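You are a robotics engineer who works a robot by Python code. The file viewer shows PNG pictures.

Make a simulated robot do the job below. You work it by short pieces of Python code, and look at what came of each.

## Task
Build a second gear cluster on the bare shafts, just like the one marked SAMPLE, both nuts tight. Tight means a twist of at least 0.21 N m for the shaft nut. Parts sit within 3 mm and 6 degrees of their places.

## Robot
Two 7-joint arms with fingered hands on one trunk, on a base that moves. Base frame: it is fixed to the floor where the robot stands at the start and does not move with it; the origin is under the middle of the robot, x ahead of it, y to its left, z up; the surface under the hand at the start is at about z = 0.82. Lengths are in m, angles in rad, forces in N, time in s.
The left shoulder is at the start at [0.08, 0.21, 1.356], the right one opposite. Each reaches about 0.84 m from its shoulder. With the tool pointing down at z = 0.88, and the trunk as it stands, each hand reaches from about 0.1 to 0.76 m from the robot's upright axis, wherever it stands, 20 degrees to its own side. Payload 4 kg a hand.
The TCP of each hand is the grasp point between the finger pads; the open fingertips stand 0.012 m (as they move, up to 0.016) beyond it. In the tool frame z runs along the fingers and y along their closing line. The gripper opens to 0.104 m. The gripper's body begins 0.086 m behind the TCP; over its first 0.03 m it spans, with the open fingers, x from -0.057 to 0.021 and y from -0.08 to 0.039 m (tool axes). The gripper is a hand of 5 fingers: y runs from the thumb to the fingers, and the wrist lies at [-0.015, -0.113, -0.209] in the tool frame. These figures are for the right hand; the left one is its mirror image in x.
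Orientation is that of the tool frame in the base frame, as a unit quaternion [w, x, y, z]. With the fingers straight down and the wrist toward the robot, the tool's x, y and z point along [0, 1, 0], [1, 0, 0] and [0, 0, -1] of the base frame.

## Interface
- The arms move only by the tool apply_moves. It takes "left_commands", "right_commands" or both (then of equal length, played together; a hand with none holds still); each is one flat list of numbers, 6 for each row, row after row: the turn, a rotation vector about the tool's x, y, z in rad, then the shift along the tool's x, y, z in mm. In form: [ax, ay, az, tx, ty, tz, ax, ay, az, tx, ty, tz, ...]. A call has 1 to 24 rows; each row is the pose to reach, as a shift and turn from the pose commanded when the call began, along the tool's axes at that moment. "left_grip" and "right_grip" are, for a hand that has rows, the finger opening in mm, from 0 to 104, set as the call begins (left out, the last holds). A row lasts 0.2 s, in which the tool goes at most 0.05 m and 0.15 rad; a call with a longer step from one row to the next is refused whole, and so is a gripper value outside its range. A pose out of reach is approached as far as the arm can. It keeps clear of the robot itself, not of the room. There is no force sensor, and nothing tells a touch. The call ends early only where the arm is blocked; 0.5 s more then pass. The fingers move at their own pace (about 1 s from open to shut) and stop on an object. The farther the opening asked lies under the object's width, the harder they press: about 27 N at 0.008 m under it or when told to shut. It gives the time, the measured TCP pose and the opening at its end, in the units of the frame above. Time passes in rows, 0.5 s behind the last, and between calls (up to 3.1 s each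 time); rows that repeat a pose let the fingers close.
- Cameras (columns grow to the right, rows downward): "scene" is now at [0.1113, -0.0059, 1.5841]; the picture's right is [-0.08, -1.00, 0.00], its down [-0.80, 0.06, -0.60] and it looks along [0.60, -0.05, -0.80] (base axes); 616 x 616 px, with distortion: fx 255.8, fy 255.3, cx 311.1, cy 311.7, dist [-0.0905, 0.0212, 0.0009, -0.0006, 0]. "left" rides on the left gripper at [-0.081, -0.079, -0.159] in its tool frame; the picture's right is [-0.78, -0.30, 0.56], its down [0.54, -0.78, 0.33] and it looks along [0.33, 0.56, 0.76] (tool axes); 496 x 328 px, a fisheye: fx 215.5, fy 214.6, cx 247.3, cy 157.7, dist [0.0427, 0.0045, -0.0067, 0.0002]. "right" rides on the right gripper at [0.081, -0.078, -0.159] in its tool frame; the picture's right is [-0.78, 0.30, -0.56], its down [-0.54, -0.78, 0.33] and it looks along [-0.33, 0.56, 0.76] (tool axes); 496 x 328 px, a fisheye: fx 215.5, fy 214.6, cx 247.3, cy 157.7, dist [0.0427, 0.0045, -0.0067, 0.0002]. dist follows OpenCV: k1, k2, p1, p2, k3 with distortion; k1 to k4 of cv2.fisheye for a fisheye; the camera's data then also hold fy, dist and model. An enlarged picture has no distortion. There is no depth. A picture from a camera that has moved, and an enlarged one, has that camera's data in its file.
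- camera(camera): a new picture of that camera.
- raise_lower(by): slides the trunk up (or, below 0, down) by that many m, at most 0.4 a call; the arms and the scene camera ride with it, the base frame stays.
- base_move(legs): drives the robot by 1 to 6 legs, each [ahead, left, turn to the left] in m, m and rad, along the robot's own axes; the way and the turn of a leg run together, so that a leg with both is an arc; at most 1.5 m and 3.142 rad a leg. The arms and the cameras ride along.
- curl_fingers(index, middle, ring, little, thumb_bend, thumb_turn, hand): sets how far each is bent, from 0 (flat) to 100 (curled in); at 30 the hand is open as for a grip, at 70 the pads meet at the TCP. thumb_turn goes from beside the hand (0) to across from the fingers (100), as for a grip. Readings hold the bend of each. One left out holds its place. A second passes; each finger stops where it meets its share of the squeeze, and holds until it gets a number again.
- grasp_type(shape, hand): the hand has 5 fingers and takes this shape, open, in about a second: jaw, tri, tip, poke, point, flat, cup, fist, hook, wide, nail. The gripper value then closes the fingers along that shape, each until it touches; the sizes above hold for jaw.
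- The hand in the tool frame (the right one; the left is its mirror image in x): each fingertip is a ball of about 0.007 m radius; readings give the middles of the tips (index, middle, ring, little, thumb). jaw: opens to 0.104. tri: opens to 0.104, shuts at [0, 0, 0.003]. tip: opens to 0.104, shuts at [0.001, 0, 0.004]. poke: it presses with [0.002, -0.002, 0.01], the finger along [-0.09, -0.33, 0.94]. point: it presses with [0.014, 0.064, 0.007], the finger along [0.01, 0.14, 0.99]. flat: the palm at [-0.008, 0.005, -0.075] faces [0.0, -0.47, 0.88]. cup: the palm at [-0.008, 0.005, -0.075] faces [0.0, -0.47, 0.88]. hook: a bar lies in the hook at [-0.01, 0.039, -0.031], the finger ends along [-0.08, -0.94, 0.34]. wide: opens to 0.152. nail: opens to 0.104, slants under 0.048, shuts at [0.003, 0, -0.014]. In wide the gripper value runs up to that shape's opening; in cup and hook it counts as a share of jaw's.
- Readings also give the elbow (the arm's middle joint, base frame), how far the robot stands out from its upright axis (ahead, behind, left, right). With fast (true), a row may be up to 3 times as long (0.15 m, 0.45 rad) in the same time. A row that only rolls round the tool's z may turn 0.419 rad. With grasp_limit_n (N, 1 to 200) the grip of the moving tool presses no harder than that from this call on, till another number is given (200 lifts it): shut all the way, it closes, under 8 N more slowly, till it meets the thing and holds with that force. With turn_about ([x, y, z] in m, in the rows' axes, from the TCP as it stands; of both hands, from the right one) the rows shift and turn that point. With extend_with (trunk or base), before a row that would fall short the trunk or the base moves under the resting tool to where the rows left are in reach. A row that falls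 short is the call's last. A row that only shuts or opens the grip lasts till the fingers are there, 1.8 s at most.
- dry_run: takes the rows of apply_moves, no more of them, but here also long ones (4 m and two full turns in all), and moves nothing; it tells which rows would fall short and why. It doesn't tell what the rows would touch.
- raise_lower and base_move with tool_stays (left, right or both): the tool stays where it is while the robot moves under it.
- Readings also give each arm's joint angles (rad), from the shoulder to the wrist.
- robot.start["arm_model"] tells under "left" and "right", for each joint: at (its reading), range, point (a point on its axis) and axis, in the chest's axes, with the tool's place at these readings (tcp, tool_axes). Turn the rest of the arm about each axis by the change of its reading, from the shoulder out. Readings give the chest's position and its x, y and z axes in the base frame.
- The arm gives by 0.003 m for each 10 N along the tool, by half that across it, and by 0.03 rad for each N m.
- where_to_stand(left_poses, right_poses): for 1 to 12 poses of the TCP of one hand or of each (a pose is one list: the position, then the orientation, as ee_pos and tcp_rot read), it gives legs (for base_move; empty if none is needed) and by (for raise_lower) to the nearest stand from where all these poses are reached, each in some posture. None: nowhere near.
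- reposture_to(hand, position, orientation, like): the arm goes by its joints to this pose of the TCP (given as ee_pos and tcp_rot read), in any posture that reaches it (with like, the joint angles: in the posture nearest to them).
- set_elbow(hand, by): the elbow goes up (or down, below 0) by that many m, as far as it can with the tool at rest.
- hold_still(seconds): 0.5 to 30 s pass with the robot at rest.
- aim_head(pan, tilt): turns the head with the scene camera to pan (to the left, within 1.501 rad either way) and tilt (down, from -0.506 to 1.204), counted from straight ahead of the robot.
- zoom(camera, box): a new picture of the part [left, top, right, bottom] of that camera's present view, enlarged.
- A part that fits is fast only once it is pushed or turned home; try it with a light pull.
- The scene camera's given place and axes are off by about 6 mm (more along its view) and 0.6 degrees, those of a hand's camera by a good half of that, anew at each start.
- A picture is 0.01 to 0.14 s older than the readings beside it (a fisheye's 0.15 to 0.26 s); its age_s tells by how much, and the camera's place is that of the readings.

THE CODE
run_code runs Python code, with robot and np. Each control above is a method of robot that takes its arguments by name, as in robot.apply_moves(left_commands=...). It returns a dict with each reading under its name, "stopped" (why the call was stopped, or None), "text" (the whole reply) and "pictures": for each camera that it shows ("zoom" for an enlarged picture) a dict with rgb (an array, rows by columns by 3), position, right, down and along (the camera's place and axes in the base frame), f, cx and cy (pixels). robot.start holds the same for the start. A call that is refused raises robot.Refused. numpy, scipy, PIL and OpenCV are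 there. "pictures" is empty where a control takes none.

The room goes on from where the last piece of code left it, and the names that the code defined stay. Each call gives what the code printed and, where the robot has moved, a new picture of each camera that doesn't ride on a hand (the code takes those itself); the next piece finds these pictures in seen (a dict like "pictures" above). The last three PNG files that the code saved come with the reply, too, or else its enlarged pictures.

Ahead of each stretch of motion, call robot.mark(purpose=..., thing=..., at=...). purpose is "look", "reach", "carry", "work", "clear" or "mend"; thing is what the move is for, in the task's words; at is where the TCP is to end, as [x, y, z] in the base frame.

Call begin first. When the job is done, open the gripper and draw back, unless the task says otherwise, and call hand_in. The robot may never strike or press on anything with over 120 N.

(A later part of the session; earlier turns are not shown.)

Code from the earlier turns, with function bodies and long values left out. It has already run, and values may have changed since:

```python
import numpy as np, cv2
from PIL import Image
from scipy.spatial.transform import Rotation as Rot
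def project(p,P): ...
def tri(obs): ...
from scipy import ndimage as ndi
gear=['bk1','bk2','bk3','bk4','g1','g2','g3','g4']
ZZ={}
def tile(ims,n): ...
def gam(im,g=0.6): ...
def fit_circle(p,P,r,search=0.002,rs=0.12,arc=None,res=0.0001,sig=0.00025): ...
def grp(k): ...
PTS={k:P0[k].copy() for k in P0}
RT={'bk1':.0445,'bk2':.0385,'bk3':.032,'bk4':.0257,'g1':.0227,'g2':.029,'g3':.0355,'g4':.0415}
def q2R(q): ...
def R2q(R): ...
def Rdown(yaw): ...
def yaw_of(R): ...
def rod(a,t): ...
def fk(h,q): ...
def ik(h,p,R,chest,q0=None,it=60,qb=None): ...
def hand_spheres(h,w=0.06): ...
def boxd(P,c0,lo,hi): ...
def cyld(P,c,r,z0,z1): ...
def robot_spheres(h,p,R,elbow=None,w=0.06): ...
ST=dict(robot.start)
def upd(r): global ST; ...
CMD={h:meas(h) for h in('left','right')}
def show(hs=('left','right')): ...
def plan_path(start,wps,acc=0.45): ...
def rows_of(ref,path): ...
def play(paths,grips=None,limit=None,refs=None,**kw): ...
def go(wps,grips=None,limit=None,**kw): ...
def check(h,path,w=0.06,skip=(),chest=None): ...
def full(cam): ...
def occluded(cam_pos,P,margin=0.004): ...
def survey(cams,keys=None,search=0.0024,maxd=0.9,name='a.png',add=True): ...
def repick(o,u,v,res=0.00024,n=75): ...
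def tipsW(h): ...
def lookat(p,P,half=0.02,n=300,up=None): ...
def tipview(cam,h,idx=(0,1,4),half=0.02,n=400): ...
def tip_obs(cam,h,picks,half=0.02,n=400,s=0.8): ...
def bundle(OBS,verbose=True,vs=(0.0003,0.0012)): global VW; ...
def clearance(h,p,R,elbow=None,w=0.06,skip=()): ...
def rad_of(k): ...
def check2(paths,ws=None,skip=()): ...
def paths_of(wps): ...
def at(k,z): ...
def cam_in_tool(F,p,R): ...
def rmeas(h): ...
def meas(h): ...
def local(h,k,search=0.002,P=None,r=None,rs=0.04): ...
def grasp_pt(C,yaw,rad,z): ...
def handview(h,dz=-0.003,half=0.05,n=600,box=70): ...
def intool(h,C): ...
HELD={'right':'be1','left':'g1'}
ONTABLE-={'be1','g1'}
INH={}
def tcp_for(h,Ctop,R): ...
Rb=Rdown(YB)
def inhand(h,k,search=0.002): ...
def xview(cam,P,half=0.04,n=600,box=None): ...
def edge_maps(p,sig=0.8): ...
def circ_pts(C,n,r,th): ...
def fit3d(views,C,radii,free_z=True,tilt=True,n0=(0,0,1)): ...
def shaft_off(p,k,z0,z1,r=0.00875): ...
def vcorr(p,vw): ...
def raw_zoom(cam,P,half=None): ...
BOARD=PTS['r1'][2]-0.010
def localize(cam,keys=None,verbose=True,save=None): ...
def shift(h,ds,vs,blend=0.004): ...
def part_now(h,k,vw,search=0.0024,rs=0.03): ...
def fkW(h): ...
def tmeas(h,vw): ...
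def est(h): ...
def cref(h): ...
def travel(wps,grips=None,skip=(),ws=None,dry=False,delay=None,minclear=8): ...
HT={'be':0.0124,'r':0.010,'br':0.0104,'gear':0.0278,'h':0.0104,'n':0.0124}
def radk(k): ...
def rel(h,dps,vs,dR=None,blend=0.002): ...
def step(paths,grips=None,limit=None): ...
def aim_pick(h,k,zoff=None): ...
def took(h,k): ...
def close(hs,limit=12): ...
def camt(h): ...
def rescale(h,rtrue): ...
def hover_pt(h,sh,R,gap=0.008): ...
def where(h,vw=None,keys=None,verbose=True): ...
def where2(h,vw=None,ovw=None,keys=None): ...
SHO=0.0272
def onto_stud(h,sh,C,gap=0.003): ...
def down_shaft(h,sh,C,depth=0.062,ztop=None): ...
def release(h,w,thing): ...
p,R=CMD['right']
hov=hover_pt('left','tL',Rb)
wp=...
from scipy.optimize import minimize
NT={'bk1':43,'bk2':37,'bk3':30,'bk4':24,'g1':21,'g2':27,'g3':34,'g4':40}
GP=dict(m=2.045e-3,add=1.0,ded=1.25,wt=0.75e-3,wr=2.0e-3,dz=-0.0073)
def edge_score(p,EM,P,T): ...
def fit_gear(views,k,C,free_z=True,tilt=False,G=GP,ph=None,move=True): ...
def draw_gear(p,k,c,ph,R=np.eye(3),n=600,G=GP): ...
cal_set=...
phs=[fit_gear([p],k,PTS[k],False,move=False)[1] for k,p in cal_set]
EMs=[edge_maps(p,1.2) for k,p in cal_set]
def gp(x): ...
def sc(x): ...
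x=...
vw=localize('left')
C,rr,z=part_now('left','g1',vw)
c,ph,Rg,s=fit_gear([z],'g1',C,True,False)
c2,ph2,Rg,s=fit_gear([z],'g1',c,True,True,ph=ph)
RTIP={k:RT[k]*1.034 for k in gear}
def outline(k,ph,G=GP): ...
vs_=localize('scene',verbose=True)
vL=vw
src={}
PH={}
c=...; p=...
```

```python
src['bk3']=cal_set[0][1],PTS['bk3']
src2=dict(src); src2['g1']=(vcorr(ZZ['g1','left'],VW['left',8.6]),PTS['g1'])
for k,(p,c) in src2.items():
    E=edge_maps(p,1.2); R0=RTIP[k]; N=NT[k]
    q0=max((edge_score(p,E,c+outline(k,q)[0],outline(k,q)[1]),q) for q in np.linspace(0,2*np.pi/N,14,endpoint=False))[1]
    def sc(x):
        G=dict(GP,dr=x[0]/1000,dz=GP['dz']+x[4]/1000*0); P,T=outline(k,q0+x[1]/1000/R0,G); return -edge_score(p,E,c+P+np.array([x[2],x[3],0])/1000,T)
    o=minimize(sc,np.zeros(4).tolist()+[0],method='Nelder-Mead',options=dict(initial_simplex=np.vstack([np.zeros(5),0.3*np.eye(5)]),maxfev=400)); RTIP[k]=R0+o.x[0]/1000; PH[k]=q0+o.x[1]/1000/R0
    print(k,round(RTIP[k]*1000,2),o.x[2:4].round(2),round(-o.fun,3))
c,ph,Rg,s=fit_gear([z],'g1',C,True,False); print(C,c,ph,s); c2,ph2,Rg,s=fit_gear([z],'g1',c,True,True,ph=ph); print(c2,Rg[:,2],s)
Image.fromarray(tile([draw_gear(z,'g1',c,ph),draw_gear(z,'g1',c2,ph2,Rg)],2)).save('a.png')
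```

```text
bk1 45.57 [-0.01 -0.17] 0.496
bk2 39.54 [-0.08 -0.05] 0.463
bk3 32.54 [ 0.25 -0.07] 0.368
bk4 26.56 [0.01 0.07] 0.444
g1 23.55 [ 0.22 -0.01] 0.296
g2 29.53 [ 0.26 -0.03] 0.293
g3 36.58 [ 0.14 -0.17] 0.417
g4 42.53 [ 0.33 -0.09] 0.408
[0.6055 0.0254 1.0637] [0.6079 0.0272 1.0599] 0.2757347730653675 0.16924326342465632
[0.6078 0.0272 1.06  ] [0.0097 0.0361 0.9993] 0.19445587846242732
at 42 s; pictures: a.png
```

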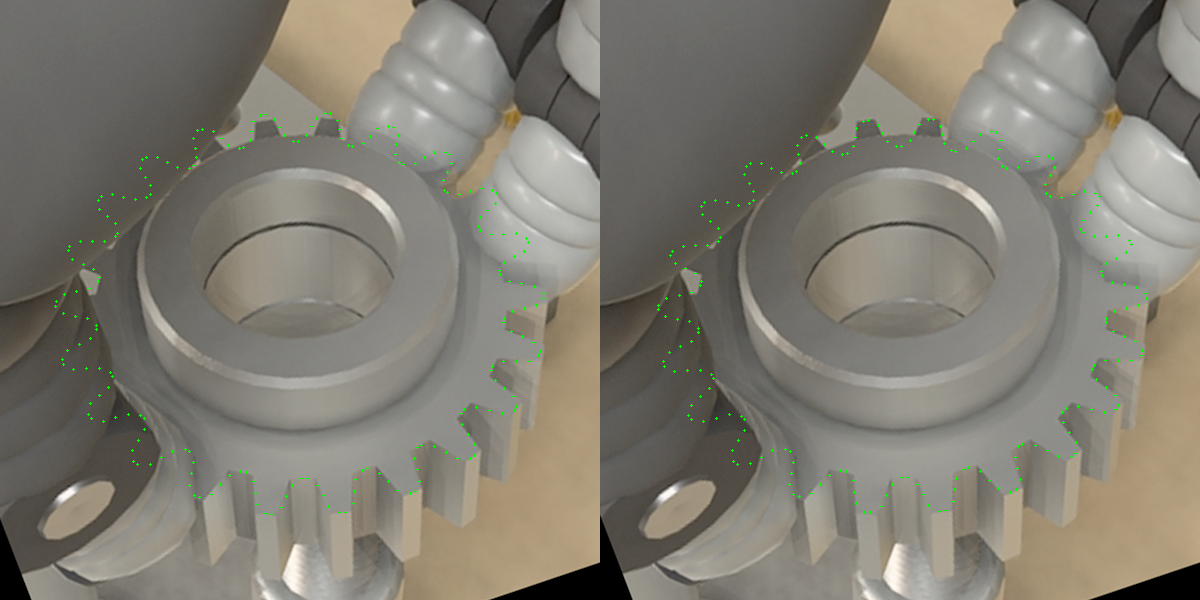

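```python
for k in gear: RTIP[k]=(NT[k]+1.55)/1000
pT,RT_=tmeas('left',vw); INH['left']['c']=RT_.T@(c2-pT); print(INH['left']['c']*1000)
d=PTS['tL']+[0,0,-SHO+0.003+HT['gear']]-(c2-0.02*np.array([Rg[0,2],Rg[1,2],0])); print(d*1000)
P={'left':rel('left',[[d[0],d[1],0],d],[0.02,0.04],blend=0.001),'right':aim_pick('right','r3')}
robot.mark(purpose='carry',thing='smallest grey gear onto the LAY shaft (right hand takes a red spacer)',at=P['left'][-1][0].tolist())
step(P); show()
def gear_now(h,k,tilt=True,keys=None):
    vw=localize(h,keys); p,R=tmeas(h,vw); C0=p+R@INH[h]['c']
    z=vcorr(raw_zoom(h,meas(h)[0]+R@INH[h]['c']+[0,0,-0.008],max(41,int(RTIP[k]*1500)+6)),vw)
    C,rr,s=fit_circle(z,C0,0.00925,0.0024,0); c,ph,Rg,s=fit_gear([z],k,C,True,False)
    if tilt: c,ph,Rg,s=fit_gear([z],k,c,True,True,ph=ph)
    print(k,'bore',C,'teeth',c,'axis',Rg[:,2],'score %.3f'%s,'in hand',(R.T@(c-p)*1000).round(1))
    return c,ph,Rg,z,vw
c,ph,Rg,z,vw=gear_now('left','g1'); T,_,_=fit_circle(z,PTS['tL'],0.0048,0.0015,0); print('stud',T,PTS['tL'],'off',((c-PTS['tL'])*1000).round(1))
Image.fromarray(tile([handview('left'),draw_gear(z,'g1',c,ph,Rg),handview('right')],3)).save('a.png')
```

```text
[ 1.814   0.9421 -5.8936]
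[ -0.4853  -4.2002 -26.0452]
loc right [-1.2  0.   1.4] [ 0. -0. -0.] sd [0.2 0.2 0.2] {'g4': 0.0, 'n2': 0.1, 'r2': 0.0, 'r3': 0.0}
right r3 seen [ 0.6529 -0.3396  0.8432] 9.38 shift [ -0.1   1.3 -18.7]
left [0.6073 0.0199 1.0302] yaw -5.13 z [ 0.0018  0.0014 -1.    ] w 0.0339 m-c [-0.4  1.3 -0.3] [ 0.08 -0.1  -0.33] q [-0.16  0.26 -0.61  1.94 -0.26 -1.63  0.62] el [0.3359, 0.2304, 1.063]
right [ 0.6537 -0.3379  0.8442] yaw -8.05 z [-0.002   0.0048 -1.    ] w 0.0486 m-c [ 0.8  0.5 -0. ] [ 0.28  0.11 -0.05] q [ 0.38  0.08  0.14  1.42  0.28 -0.91 -0.49] el [0.278, -0.1916, 1.0555]
t 44.6 chest [0.1956, 0.0191, 1.3559]
loc left [-1.2  0.4  0.3] [-0.02 -0.   -0.07] sd [0.2 0.2 0.1] {'bk1': 0.3, 'bk3': 0.1, 'bk4': 0.1, 'brB': 0.1, 'g4': 0.0, 'hA': 0.2, 'n1': 0.1, 'n2': 0.0, 'r2': 0.1, 'r4': 0.1, 'tL': 0.0}
g1 bore [0.607  0.022  1.0363] teeth [0.6071 0.0221 1.0363] axis [0.0002 0.0319 0.9995] score 0.203 in hand [ 1.8  0.9 -5.9]
stud [0.6071 0.0222 1.0303] [0.6071 0.0223 1.0303] off [ 0.1 -0.2  5.9]
at 45 s; pictures: scene, a.png
```

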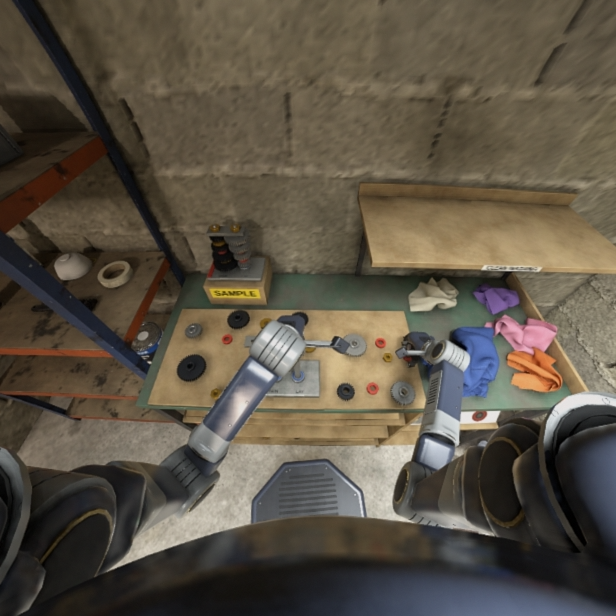

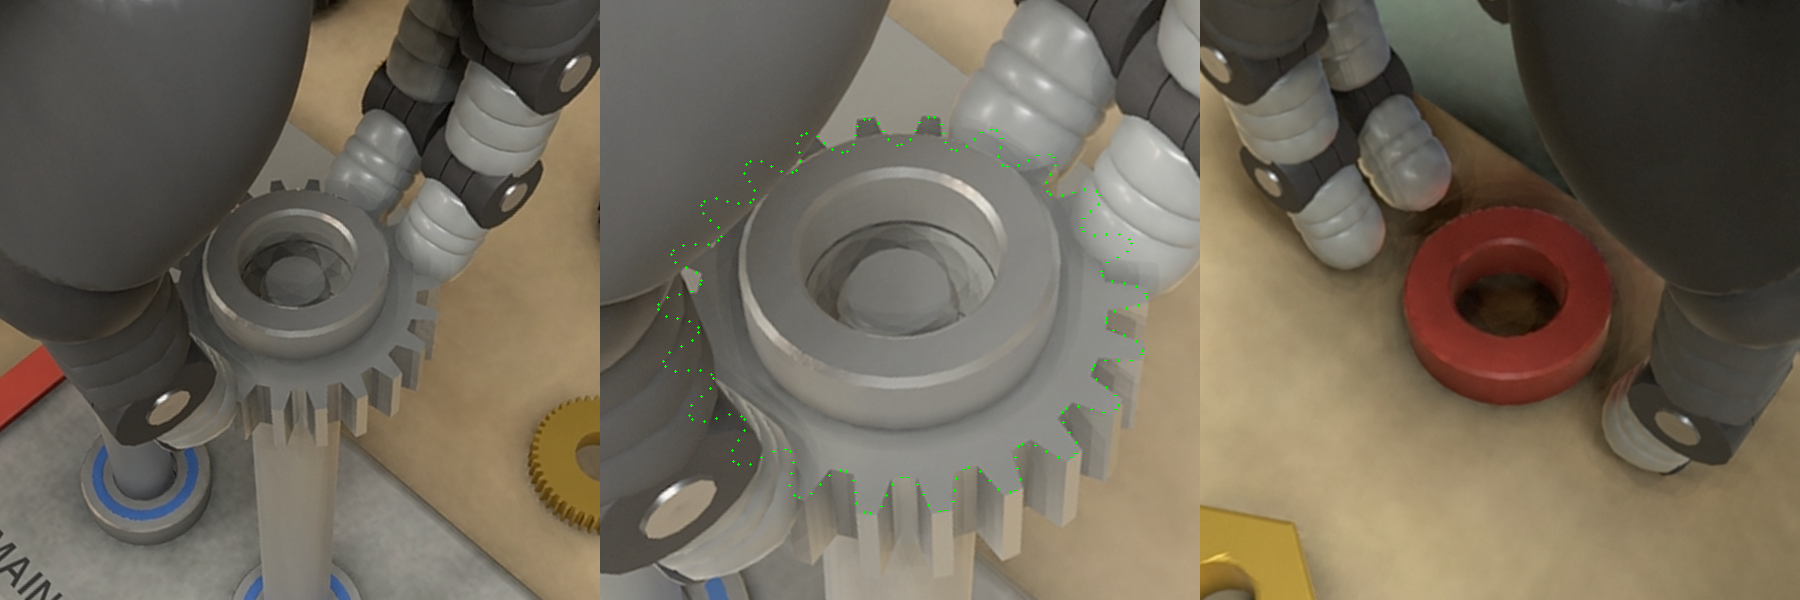

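```python
def down_gear(h,sh,c,n,vw,depth=0.06,ztop=None,gain=0.75,dyaw=0,first=0.012):
    pT,RT_=tmeas(h,vw); Hh=HT[grp(HELD[h])]
    dR=Rot.from_rotvec([0,0,np.radians(dyaw)]).as_matrix()@Rot.from_rotvec(gain*np.cross(n,[0,0,1])).as_matrix()
    b=c-0.7*Hh*n; b2=pT+dR@(b-pT); c2=pT+dR@(c-pT); d=PTS[sh]-b2
    dz=(PTS[sh][2]-depth-pT[2]) if ztop is None else ztop-c2[2]; print('shift',(d[:2]*1000).round(1),round(dz*1000,1),'turn',np.degrees(Rot.from_matrix(dR).as_rotvec()).round(2))
    a=max(dz,-first); L=[[d[0],d[1],-0.0015],[d[0],d[1],a]]+([[d[0],d[1],dz]] if dz<a else [])
    return rel(h,L,[0.015,0.025,0.06],dR,blend=0.001)
P={'left':down_gear('left','tL',c,Rg[:,2],vw,0.06),'right':[CMD['right']]}
print(check2(P))
robot.mark(purpose='carry',thing='smallest grey gear down the LAY shaft (right hand grips a red spacer)',at=P['left'][-1][0].tolist())
step(P,{'right':0},12); show(); took('right','r3')
c,ph,Rg,z,vw=gear_now('left','g1'); print('off',((c-PTS['tL'])*1000).round(1))
Image.fromarray(tile([handview('left'),draw_gear(z,'g1',c,ph,Rg),handview('right')],3)).save('a.png')
```

```text
shift [-0.1  0.5] -60.1 turn [ 1.37 -0.01  0.  ]
({'l:tM': 9, 'l:tL': 5}, 9)
left [0.6067 0.0192 0.9682] yaw -4.97 z [ 0.0022  0.0272 -0.9996] w 0.0335 m-c [-1.   0.1 -2.2] [ 0.19 -0.11 -0.18] q [-0.14  0.14 -0.62  1.81 -0.34 -1.43  0.65] el [0.3, 0.2381, 1.056]
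right [ 0.6536 -0.3384  0.8442] yaw -8.15 z [-0.002  0.004 -1.   ] w 0.0271 m-c [ 0.8 -0.  -0. ] [ 0.23  0.12 -0.15] q [ 0.38  0.08  0.14  1.43  0.28 -0.91 -0.49] el [0.278, -0.1916, 1.0555]
t 47.0 chest [0.1957, 0.0189, 1.3559]
loc right [-0.7  0.2  0.8] [ 0.   -0.    0.01] sd [0.2 0.2 0.3] {'g4': 0.0, 'n2': 0.1, 'r2': 0.1}
right r3 in hand [-0.84 -0.33  1.73] 9.32 tcp over board 11.7 w 0.0271
loc left [-0.4  1.2  0.4] [-0.03 -0.    0.09] sd [0.3 0.2 0.1] {'bk3': 0.1, 'bk4': 0.1, 'brB': 0.0, 'g4': 0.1, 'n1': 0.2, 'r2': 0.0, 'tL': 2.6}
g1 bore [0.6068 0.0224 0.9746] teeth [0.6071 0.0222 0.9751] axis [ 0.0086 -0.0162  0.9998] score 0.178 in hand [ 1.9  0.7 -6.5]
off [  0.   -0.1 -55.2]
at 47 s; pictures: scene, a.png
```

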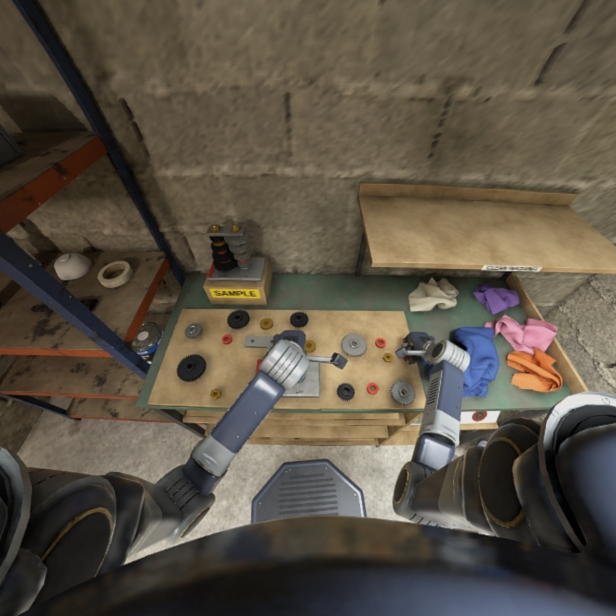

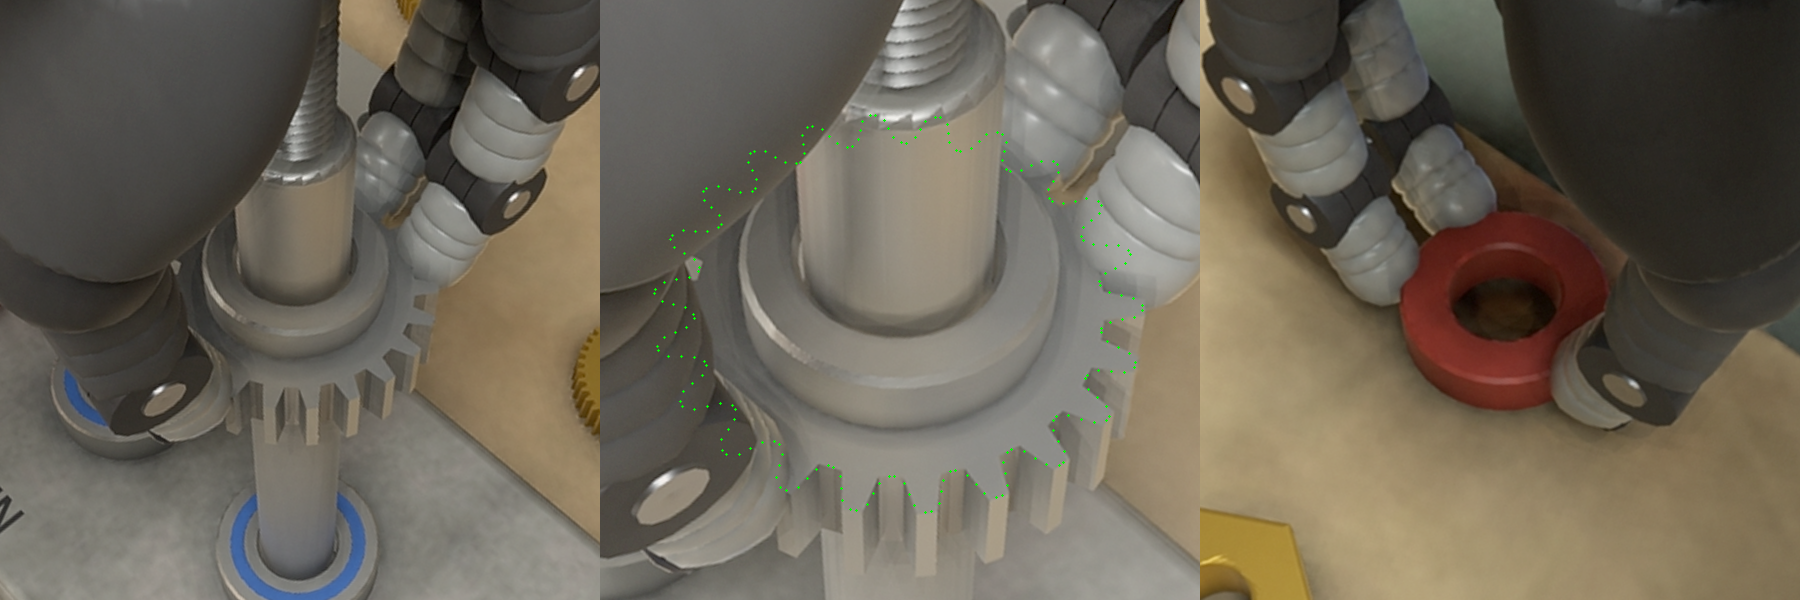

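```python
release('left',52,'smallest grey gear')
def seat(h,k,sh,z0,ph=None):
    """measure a part that sits on a shaft"""
    vw=localize(h,verbose=False); C=np.array([PTS[sh][0],PTS[sh][1],z0]); z=vcorr(raw_zoom(h,C,50),vw)
    if k in gear:
        c,ph,Rg,s=fit_gear([z],k,C,True,False); print(k,'seat',c,'expected',C,'score %.2f'%s); return c,ph,z
    c,rr,s=fit_circle(z,C,0.0161 if k[:2]=='be' else radk(k)-0.0005,0.0016,0.03); print(k,'seat',c,rr,'expected',C); return c,None,z
PLATE=PTS['tM'][2]-SHO-(0.0124+4*0.0278+3*0.010); print('plate',PLATE)
c,phg1,z=seat('left','g1','tL',PLATE+0.0124+0.0278)
im0=draw_gear(z,'g1',c,phg1)
rescale('right',0.00928)
p,R=CMD['left']; pr,Rr=CMD['right']; hov=hover_pt('right','tL',Rb)
wp={'left':[([p[0],p[1],1.06],Rb,0.15,0.015),([0.625,0.2,1.06],Rdown(-5),0.22,0.06),(at('bk1',0.905),Rdown(0),0.22,0.015),(at('bk1',0.878),Rdown(0),0.08)],
    'right':[(pr+[0,0,0.05],Rr,0.1,0.03),([0.61,-0.17,1.075],Rdown(-5),0.2,0.06),(hov+[0,0,0.03],Rb,0.2,0.015),(hov,Rb,0.08)]}
robot.mark(purpose='carry',thing='red spacer to the LAY shaft (left hand goes to the largest black gear)',at=hov.tolist())
P=travel(wp,{'left':102},ws={'left':0.055},delay={'right':1})
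Image.fromarray(tile([im0,handview('left',half=0.07,box=90),handview('right')],3)).save('a.png')
```

```text
opened 0.0519
plate 0.8495496083855487
g1 seat [0.6069 0.0224 0.8886] expected [0.6071 0.0223 0.8897] score 0.30
in hand [-0.4623 -0.7039  0.9611]
{'l:tM': 9, 'l:tL': 7, 'r:shelf': 38, 'r:tM': 47, 'r:tL': 7} 18
left [0.661  0.358  0.8795] yaw -0.24 z [ 0.0014  0.0051 -1.    ] w 0.097 m-c [-0.4  1.1  1.5] [ 0.29 -0.08 -0.24] q [ 0.56  0.09 -0.08  1.52  0.34 -1.04 -0.57] el [0.279, 0.2367, 1.0551]
right [0.6082 0.0232 1.049 ] yaw -4.63 z [ 0.0003 -0.0004 -1.    ] w 0.0276 m-c [ 0.4  0.5 -0.4] [-0.02 -0.02  0.16] q [-0.39  0.33 -0.44  1.91 -0.37 -1.77  0.76] el [0.3483, -0.171, 1.0665]
t 53.2 chest [0.1964, 0.0199, 1.3563]
at 53 s; pictures: scene, a.png
```

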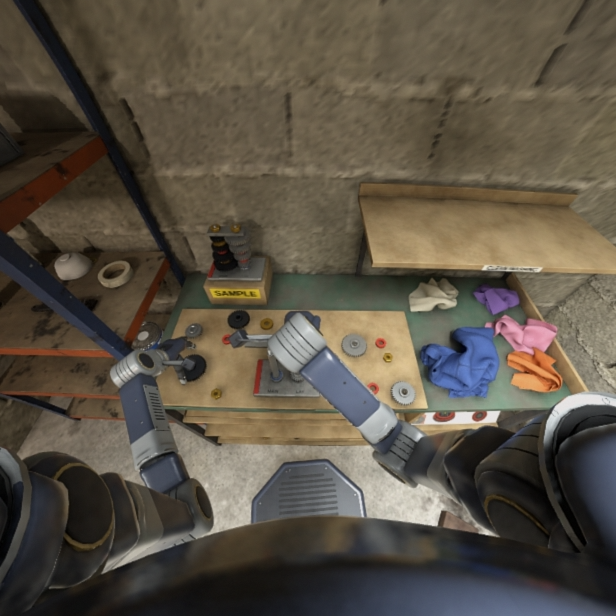

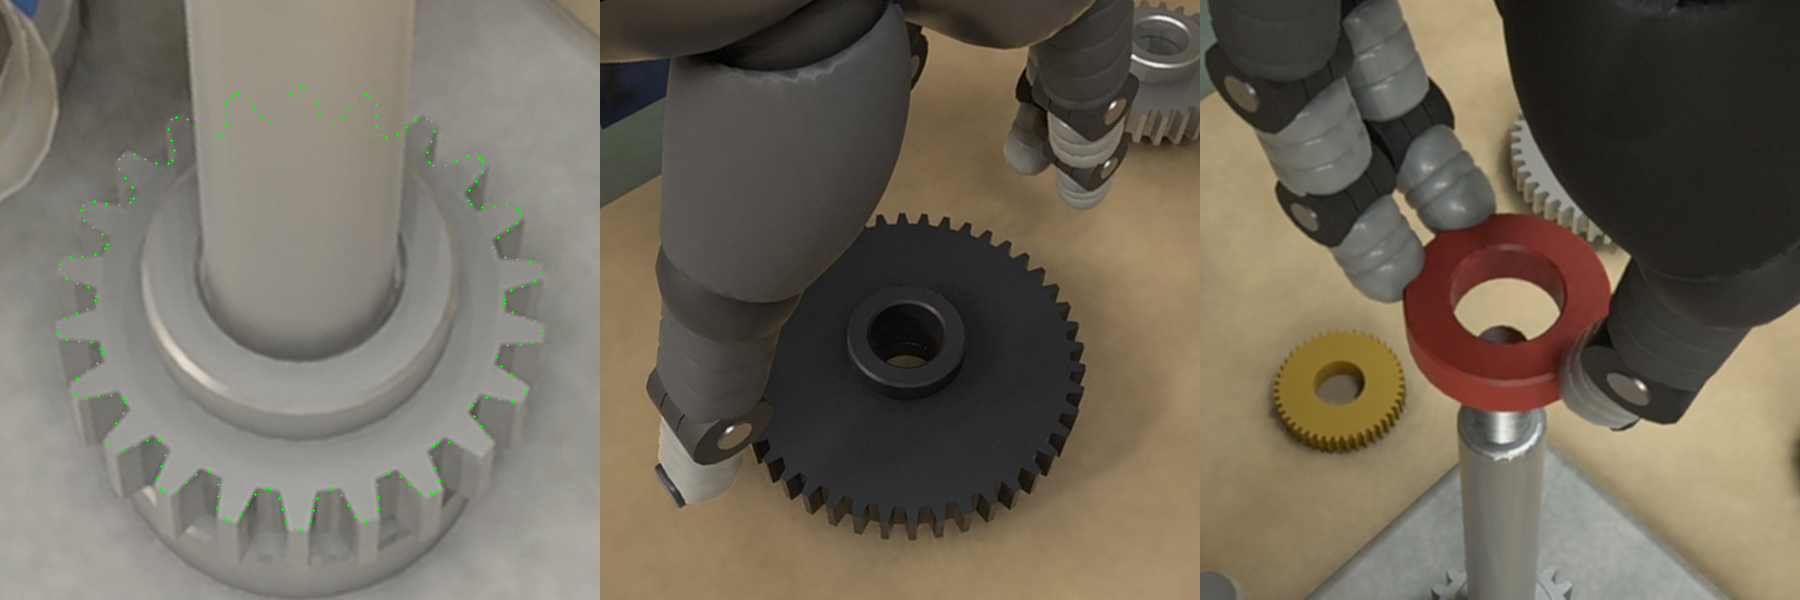

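```python
print(ST['left_fingertips'])
C,rr,z,vw=where('right'); print(C,rr)
print(fit_circle(z,C,0.0165,0.001,0.03)); z2=vcorr(raw_zoom('right',PTS['r4']),vw); print('r4',fit_circle(z2,PTS['r4'],0.0165,0.001,0.03),fit_circle(z2,PTS['r4'],0.0093,0.001,0.03),PTS['r4'])
print(fit3d([z],C,[(0.0093,0),(0.0166,-0.0003)]))
C=where2('right',vw); print('off',((C-PTS['tL'])*1000).round(1))
P={'right':onto_stud('right','tL',C,0.002),'left':aim_pick('left','bk1',0.017)}
robot.mark(purpose='carry',thing='red spacer onto the LAY shaft (left hand takes the largest black gear)',at=P['right'][-1][0].tolist())
step(P); C=where2('right'); print('off',((C-PTS['tL'])*1000).round(1))
Image.fromarray(tile([handview('left',half=0.07,box=90),handview('right')],2)).save('a.png'); show()
```

```text
[[-0.0097, 0.058, 0.0028], [0.009, 0.058, 0.0028], [0.0247, -0.0072, -0.0543], [0.0361, -0.0074, -0.0619], [-0.0004, -0.0583, 0.0019]]
loc right [-1.2 -0.1  0.5] [-0.02  0.03  0.11] sd [0.2 0.1 0.2] {'bk2': 0.1, 'bk3': 0.0, 'bk4': 0.2, 'brA': 0.1, 'brB': 0.1, 'g3': 0.1, 'hA': 0.1, 'hB': 0.1, 'r1': 0.1, 'r4': 0.2, 'tL': 0.0, 'tM': 0.0}
[0.6057 0.0226 1.0485] 0.009339456709030032
(array([0.606 , 0.0221, 1.0485]), np.float64(0.01679571193207884), np.float64(0.29870093814532345))
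r4 (array([ 0.5558, -0.1993,  0.8432]), np.float64(0.017390073791388155), np.float64(0.293715163347947)) (array([ 0.5558, -0.1994,  0.8432]), np.float64(0.009195300507668567), np.float64(0.3083401142833626)) [ 0.5556 -0.1994  0.8432]
(array([0.6028, 0.026 , 1.0556]), array([0.027 , 0.0293, 0.9992]))
own [0.6057 0.0226 1.0485] r 9.34 by size [0.6053 0.0231 1.0495]
off [-1.6  0.6 18.6]
shift [  1.6  -0.6 -33.8]
loc left [-0.8  0.1  0.2] [-0.01 -0.   -0.08] sd [0.2 0.2 0.1] {'bk1': 0.1, 'bk2': 0.1, 'g2': 0.2, 'hA': 0.0, 'n1': 0.0, 'r1': 0.0}
left bk1 seen [0.6611 0.3568 0.8611] 9.49 shift [  0.6  -1.3 -29.4]
loc right [-0.7 -1.5  1.6] [ 0.04  0.05 -0.07] sd [0.1 0.1 0.1] {'bk2': 0.1, 'bk3': 0.1, 'bk4': 0.2, 'brA': 0.0, 'brB': 0.1, 'g3': 0.0, 'hA': 0.0, 'hB': 0.1, 'r1': 0.0, 'r4': 0.1, 'tL': 0.1, 'tM': 0.1}
own [0.6062 0.0215 1.015 ] r 9.34 by size [0.6057 0.022  1.016 ]
off [ -1.1  -0.6 -14.9]
left [0.6631 0.3552 0.8494] yaw -0.22 z [ 0.0014  0.005  -1.    ] w 0.097 m-c [ 1.2 -0.4  0.8] [ 0.29 -0.08 -0.22] q [ 0.56  0.09 -0.08  1.43  0.35 -0.95 -0.6 ] el [0.2776, 0.2357, 1.057]
right [0.6079 0.0235 1.0142] yaw -4.80 z [ 0.      0.0017 -1.    ] w 0.0276 m-c [-1.4  1.4 -1.3] [ 0.1 -0.  -0. ] q [-0.38  0.25 -0.44  1.86 -0.39 -1.65  0.79] el [0.3292, -0.1801, 1.0625]
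t 54.5 chest [0.1964, 0.0199, 1.3563]
at 54 s; pictures: scene, a.png
```

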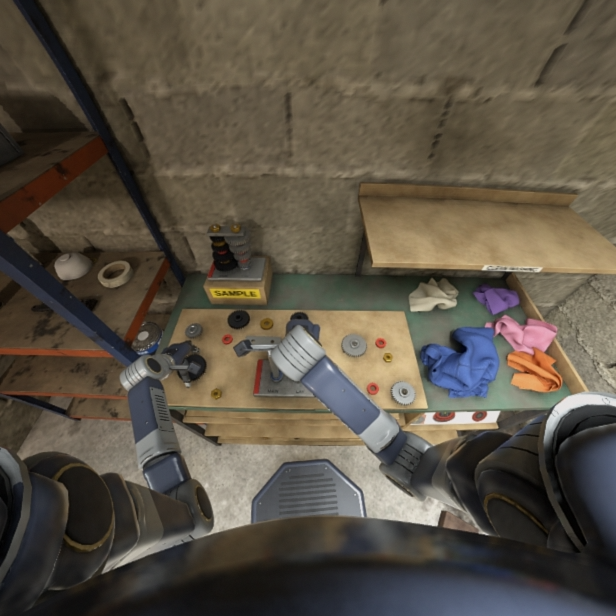

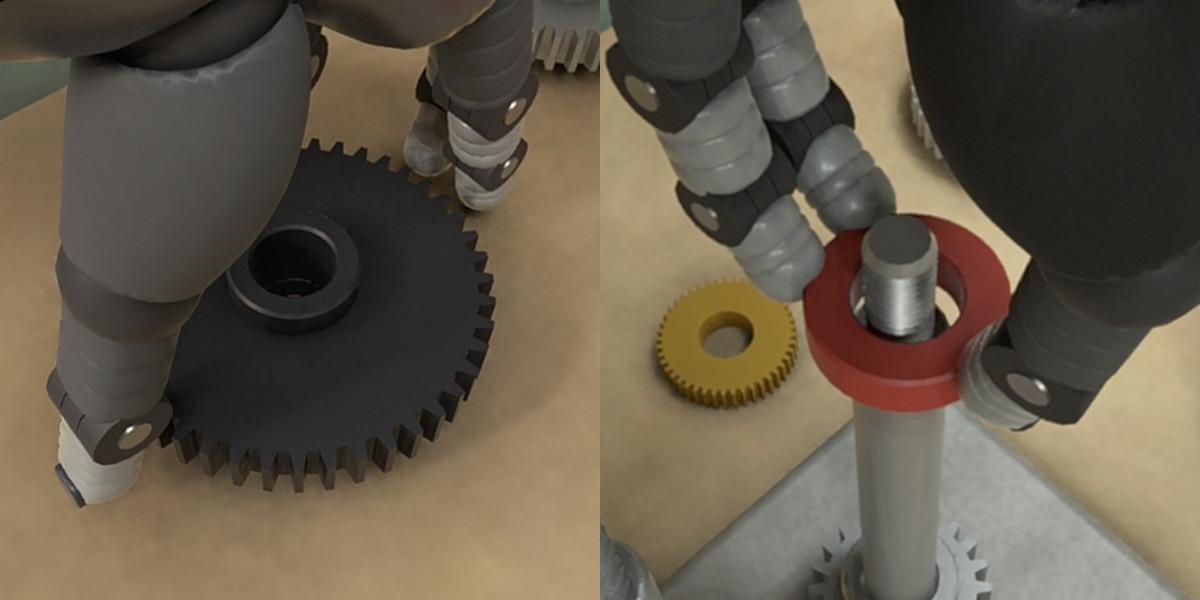

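```python
P={'right':down_shaft('right','tL',C,0.06),'left':[CMD['left']]}
robot.mark(purpose='carry',thing='red spacer down the LAY shaft (left hand grips the largest black gear)',at=P['right'][-1][0].tolist())
step(P,{'left':0},12); i0=handview('right')
C,rr,z=inhand('right','r3'); print(intool('right',C)*1000,rr,ST['right_grip_width'])
def release2(h,w,thing,limit):
    o='left' if h=='right' else 'right'
    robot.mark(purpose='clear',thing=thing,at=CMD[h][0].tolist()); step({h:[CMD[h]],o:[CMD[o]]},{h:w,o:0},limit); HELD.pop(h,None); print('opened',ST[h+'_grip_width'])
if abs(ST['right_grip_width']-0.0276)<0.003: release2('right',46,'red spacer',20)
def took_gear(h,k):
    ONTABLE.discard(k); HELD[h]=k; vw=localize(h); p,R=tmeas(h,vw); INH[h]=dict(c=R.T@(np.array([p[0],p[1],PTS[k][2]])-p),r=0.00925)
    c,ph,Rg,z,vw=gear_now(h,k); INH[h]['c']=R.T@(c-p); print('tcp over board %.1f'%(1000*(p[2]-BOARD)),'w',ST[h+'_grip_width'],ST[h+'_fingertips']); return draw_gear(z,k,c,ph,Rg)
i1=took_gear('left','bk1')
Image.fromarray(tile([i0,xview('right',PTS['tL']-[0,0,0.135],0.04)[1],i1],3)).save('a.png')
```

```text
shift [1.1 0.6] -46.1
[-0.2186 -1.175   0.9621] 0.009373858790092388 0.0276
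opened 0.0458
loc left [ 0.4 -0.5  0.8] [-0.   -0.02 -0.03] sd [0.2 0.2 0.1] {'bk2': 0.0, 'g2': 0.1, 'hA': 0.0, 'n1': 0.0, 'r1': 0.0}
loc left [ 0.4 -0.5  0.8] [-0.   -0.02 -0.03] sd [0.2 0.2 0.1] {'bk2': 0.0, 'g2': 0.1, 'hA': 0.0, 'n1': 0.0, 'r1': 0.0}
bk1 bore [0.6613 0.3568 0.8611] teeth [0.6615 0.357  0.861 ] axis [0.0005 0.0009 1.    ] score 0.285 in hand [  0.8  -0.2 -10.8]
tcp over board 17.0 w 0.0763 [[-0.0085, 0.0451, 0.0038], [0.0087, 0.0456, 0.004], [0.0249, -0.0059, -0.0666], [0.0365, -0.0064, -0.0709], [0.0005, -0.0467, 0.0033]]
at 58 s; pictures: scene, a.png
```

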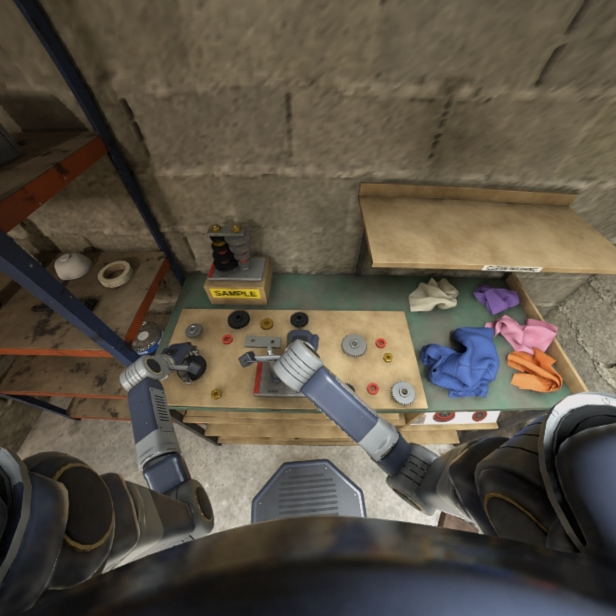

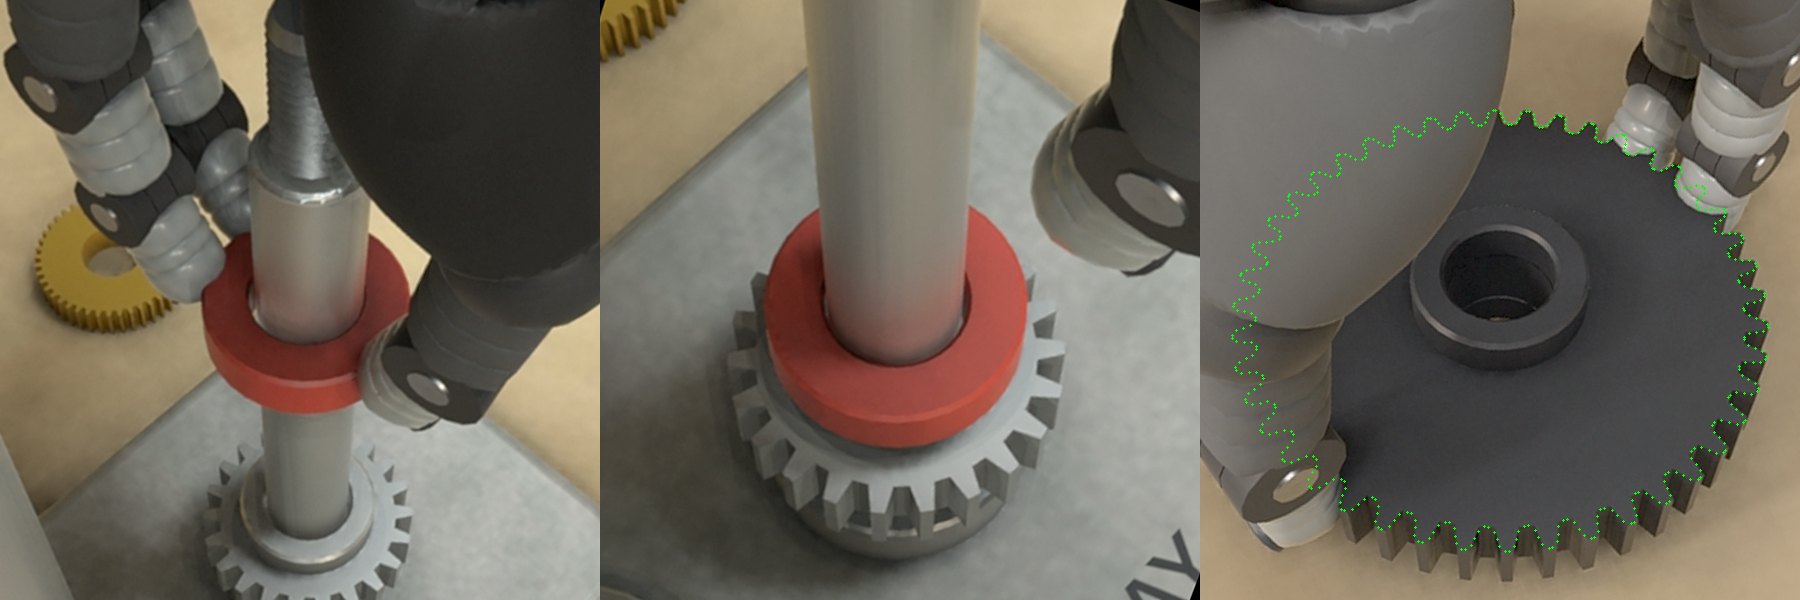

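```python
SEAT={}
SEAT['g1']=seat('right','g1','tL',0.8886)[:2]; print(phg1,SEAT['g1'])
def out_and_to(h,k,yaw,via,zh=None):
    p,R=CMD[h]; zh=zh or (0.878 if k in gear else 0.863)
    return [([p[0],p[1],1.058],Rb,0.15,0.015)]+via+[(at(k,zh+0.027),Rdown(yaw),0.22,0.015),(at(k,zh),Rdown(yaw),0.08)]
def up_and_over(h,sh,via,lift=0.05,Rs=None):
    p,R=CMD[h]; Rs=Rb if Rs is None else Rs; hov=hover_pt(h,sh,Rs)
    return [(p+[0,0,lift],R,0.1,0.03)]+via+[(hov+[0,0,0.028],Rs,0.2,0.015),(hov,Rs,0.08)]
wp={'right':out_and_to('right','r2',-5,[([0.61,-0.10,1.05],Rdown(-5),0.22,0.06),([0.66,-0.225,0.895],Rdown(-5),0.22,0.05)],0.863),
    'left':up_and_over('left','tM',[([0.625,0.25,1.085],Rdown(-4),0.18,0.07)])}
robot.mark(purpose='carry',thing='largest black gear to the MAIN shaft (right hand goes to a red spacer)',at=wp['left'][-1][0].tolist())
P=travel(wp)
c,ph,Rg,z,vw=gear_now('left','bk1'); print('off',((c-PTS['tM'])*1000).round(1))
Image.fromarray(tile([draw_gear(z,'bk1',c,ph,Rg),handview('right')],2)).save('a.png')
```

```text
g1 seat [0.6067 0.0225 0.8899] expected [0.6071 0.0223 0.8886] score 0.34
0.13835855400833402 (array([0.6067, 0.0225, 0.8899]), np.float64(0.13916308663947263))
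{'l:tM': 31, 'l:tL': 60, 'r:shelf': 55, 'r:tM': 50, 'r:tL': 9} 15
right [ 0.7115 -0.2602  0.8609] yaw -5.11 z [-0.0011  0.0041 -1.    ] w 0.0455 m-c [ 1.7  0.4 -2.1] [ 0.23  0.06 -0.11] q [ 0.19  0.16  0.04  1.39  0.11 -0.91 -0.19] el [0.302, -0.1965, 1.0565]
left [0.6118 0.0872 1.055 ] yaw -4.70 z [ 0.0018  0.0003 -1.    ] w 0.0777 m-c [-1.2  0.2 -0.4] [ 0.02 -0.1   0.09] q [ 0.02  0.2  -0.54  2.09 -0.17 -1.67  0.4 ] el [0.3198, 0.2414, 1.06]
t 61.8 chest [0.1975, 0.0196, 1.3569]
loc left [-0.9  0.1  0.6] [-0.01 -0.02  0.04] sd [0.2 0.2 0.2] {'bk2': 0.0, 'bk3': 0.0, 'bk4': 0.8, 'brA': 0.1, 'brB': 0.1, 'g4': 0.2, 'hA': 0.3, 'hB': 0.2, 'n1': 0.2, 'r1': 0.3, 'r2': 0.3, 'tL': 0.1, 'tM': 1.3}
bk1 bore [0.6104 0.0869 1.0663] teeth [0.6115 0.0879 1.0647] axis [0.004  0.0377 0.9993] score 0.265 in hand [ 0.5  0.6 -9.1]
off [-1.4  0.1 34.4]
at 62 s; pictures: scene, a.png
```

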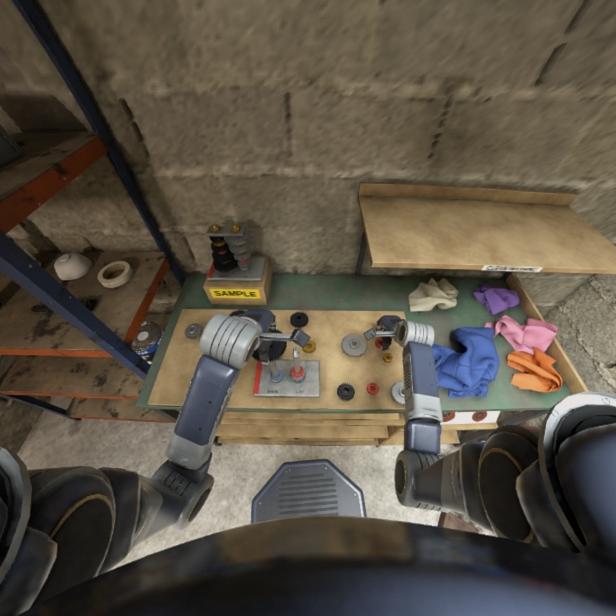

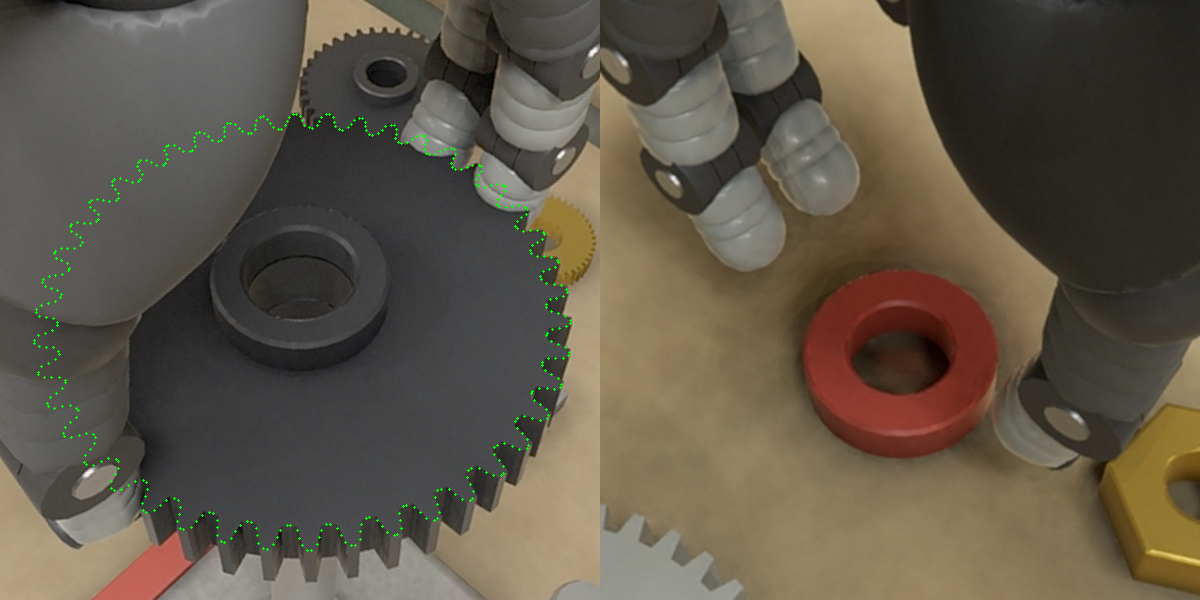

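```python
ALPHA=np.arctan2(*(PTS['tL']-PTS['tM'])[[1,0]])
def mesh_turn(k,ph,ko,pho):
    aA=ALPHA if k[0]=='b' else ALPHA+np.pi; aB=aA+np.pi
    a=(aA-ph)*NT[k]/2/np.pi; b=(aB-pho)*NT[ko]/2/np.pi; e=(a+b)%1-0.5
    return np.degrees(e*2*np.pi/NT[k])
def stud_gear(h,sh,c,n,vw,dyaw=0,gap=0.0025,gain=0.9):
    pT,RT_=tmeas(h,vw); Hh=HT[grp(HELD[h])]; INH[h]['c']=RT_.T@(c-pT)
    dR=Rot.from_rotvec([0,0,np.radians(dyaw)]).as_matrix()@Rot.from_rotvec(gain*np.cross(n,[0,0,1])).as_matrix()
    b=pT+dR@(c-Hh*n-pT); d=PTS[sh]+[0,0,-SHO+gap]-b; g=b[2]-PTS[sh][2]; print('shift',(d*1000).round(1),'gap %.1f'%(g*1000),'turn',np.degrees(Rot.from_matrix(dR).as_rotvec()).round(2))
    return rel(h,[[d[0],d[1],-max(0,g-0.003)],d],[0.025,0.045],dR,blend=0.001)
def aim_pick(h,k,zoff=None,dyaw=0,ahead=0):
    vw=localize(h); p,R=tmeas(h,vw); z=vcorr(raw_zoom(h,PTS[k]),vw); C,rr,s=fit_circle(z,PTS[k],rad_of(k),0.0016,0.03)
    if zoff is None: zoff=0.0168 if k in gear else {'be':0.0118}.get(grp(k),0.0108)
    yw=yaw_of(R)+dyaw; g=grasp_pt(C,yw,radk(k),BOARD+zoff)+ahead*Rdown(yw)[:,1]; d=g-p; print(h,k,'seen',C,round(rr*1000,2),'shift',(d*1000).round(1))
    return rel(h,[[d[0],d[1],d[2]*0.35],d],[0.05,0.05],Rot.from_euler('z',dyaw,degrees=True).as_matrix(),blend=0.004)
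dy=mesh_turn('bk1',ph,'g1',SEAT['g1'][1]); print('mesh',dy)
P={'left':stud_gear('left','tM',c,Rg[:,2],vw,dy),'right':aim_pick('right','r2',dyaw=-14)}
robot.mark(purpose='carry',thing='largest black gear onto the MAIN shaft (right hand takes a red spacer)',at=P['left'][-1][0].tolist())
step(P)
c,ph,Rg,z,vw=gear_now('left','bk1'); print('off',((c-PTS['tM'])*1000).round(1),'mesh',mesh_turn('bk1',ph,'g1',SEAT['g1'][1]))
Image.fromarray(tile([draw_gear(z,'bk1',c,ph,Rg),handview('right')],2)).save('a.png')
```

```text
mesh -3.2282140210956607
shift [  1.4   0.4 -31.3] gap 6.6 turn [ 1.94 -0.26 -3.23]
loc right [-1.8  0.1  1.4] [-0.01  0.01  0.01] sd [0.2 0.2 0.3] {'g4': 0.0, 'n2': 0.1, 'r2': 0.1}
right r2 seen [ 0.7096 -0.2605  0.8432] 9.3 shift [ -0.8  -0.1 -18.2]
loc left [-0.6  0.6  0. ] [-0.05 -0.12 -0.08] sd [0.1 0.1 0.1] {'bk2': 0.2, 'bk3': 0.2, 'bk4': 0.1, 'brA': 0.1, 'brB': 0.1, 'g4': 0.1, 'hA': 0.9, 'hB': 0.3, 'n1': 0.1, 'r2': 0.2, 'tL': 0.1, 'tM': 0.2}
bk1 bore [0.613  0.0888 1.0334] teeth [0.6131 0.0887 1.0336] axis [ 0.0083 -0.001   1.    ] score 0.278 in hand [ 0.1  0.4 -9.3]
off [0.3 1.  3.3] mesh -0.43453671579899167
at 65 s; pictures: scene, a.png
```

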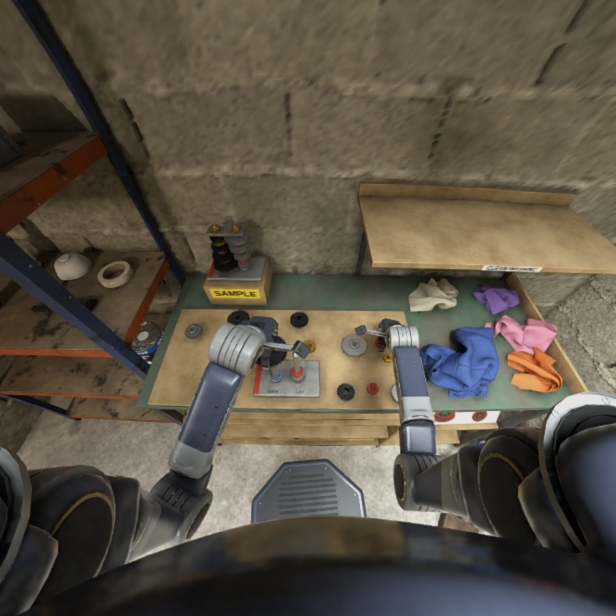

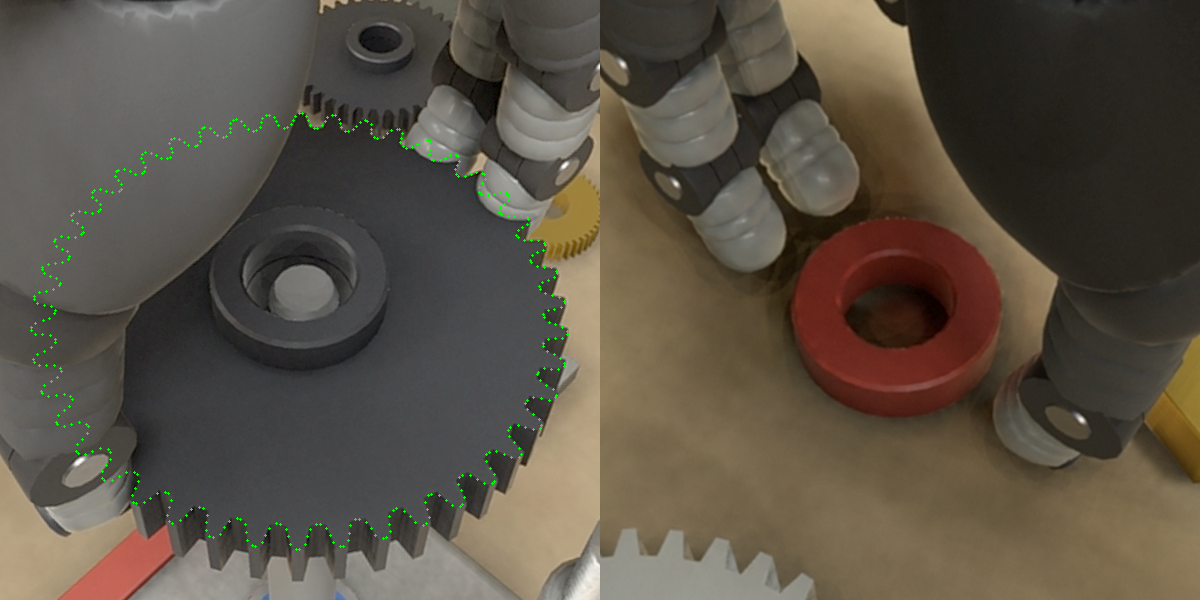

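```python
P={'left':down_gear('left','tM',c,Rg[:,2],vw,0.066,dyaw=mesh_turn('bk1',ph,'g1',SEAT['g1'][1]))}
robot.mark(purpose='carry',thing='largest black gear down the MAIN shaft',at=P['left'][-1][0].tolist())
step(P)
c,ph,Rg,z,vw=gear_now('left','bk1'); print('off',((c-PTS['tM'])*1000).round(1),'mesh',mesh_turn('bk1',ph,'g1',SEAT['g1'][1]))
i0=handview('left',half=0.07,box=90)
if c[2]<0.985:
    release2('left',98,'largest black gear',12); took('right','r2')
    c,ph,z=seat('left','bk1','tM',0.8893); SEAT['bk1']=(c,ph); print('mesh',mesh_turn('bk1',ph,'g1',SEAT['g1'][1]))
    Image.fromarray(tile([i0,draw_gear(z,'bk1',c,ph),handview('right')],3)).save('a.png')
else: Image.fromarray(i0).save('a.png')
```

```text
shift [-0.2 -1. ] -59.9 turn [-0.05 -0.36 -0.43]
loc left [-0.8  0.6  0.3] [0.02 0.07 0.03] sd [0.1 0.1 0.2] {'bk2': 1.5, 'bk3': 0.0, 'brB': 0.1, 'g4': 0.2, 'hA': 1.9, 'n1': 0.1, 'tL': 0.1, 'tM': 0.1}
bk1 bore [0.6124 0.0881 0.9731] teeth [0.6126 0.0881 0.9735] axis [ 0.0043 -0.0006  1.    ] score 0.280 in hand [-0.1  0.4 -9.5]
off [ -0.3   0.3 -56.9] mesh -0.005719410235925017
opened 0.0958
loc right [-0.2  0.3 -0.7] [-0. -0.  0.] sd [0.2 0.2 0.3] {'g4': 0.0, 'n2': 0.0}
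right r2 in hand [ 0.  -0.8  1.1] 9.27 tcp over board 11.1 w 0.0285
bk1 seat [0.6127 0.0881 0.8888] expected [0.6129 0.0878 0.8893] score 0.37
mesh -0.07132371858754331
at 68 s; pictures: scene, a.png
```

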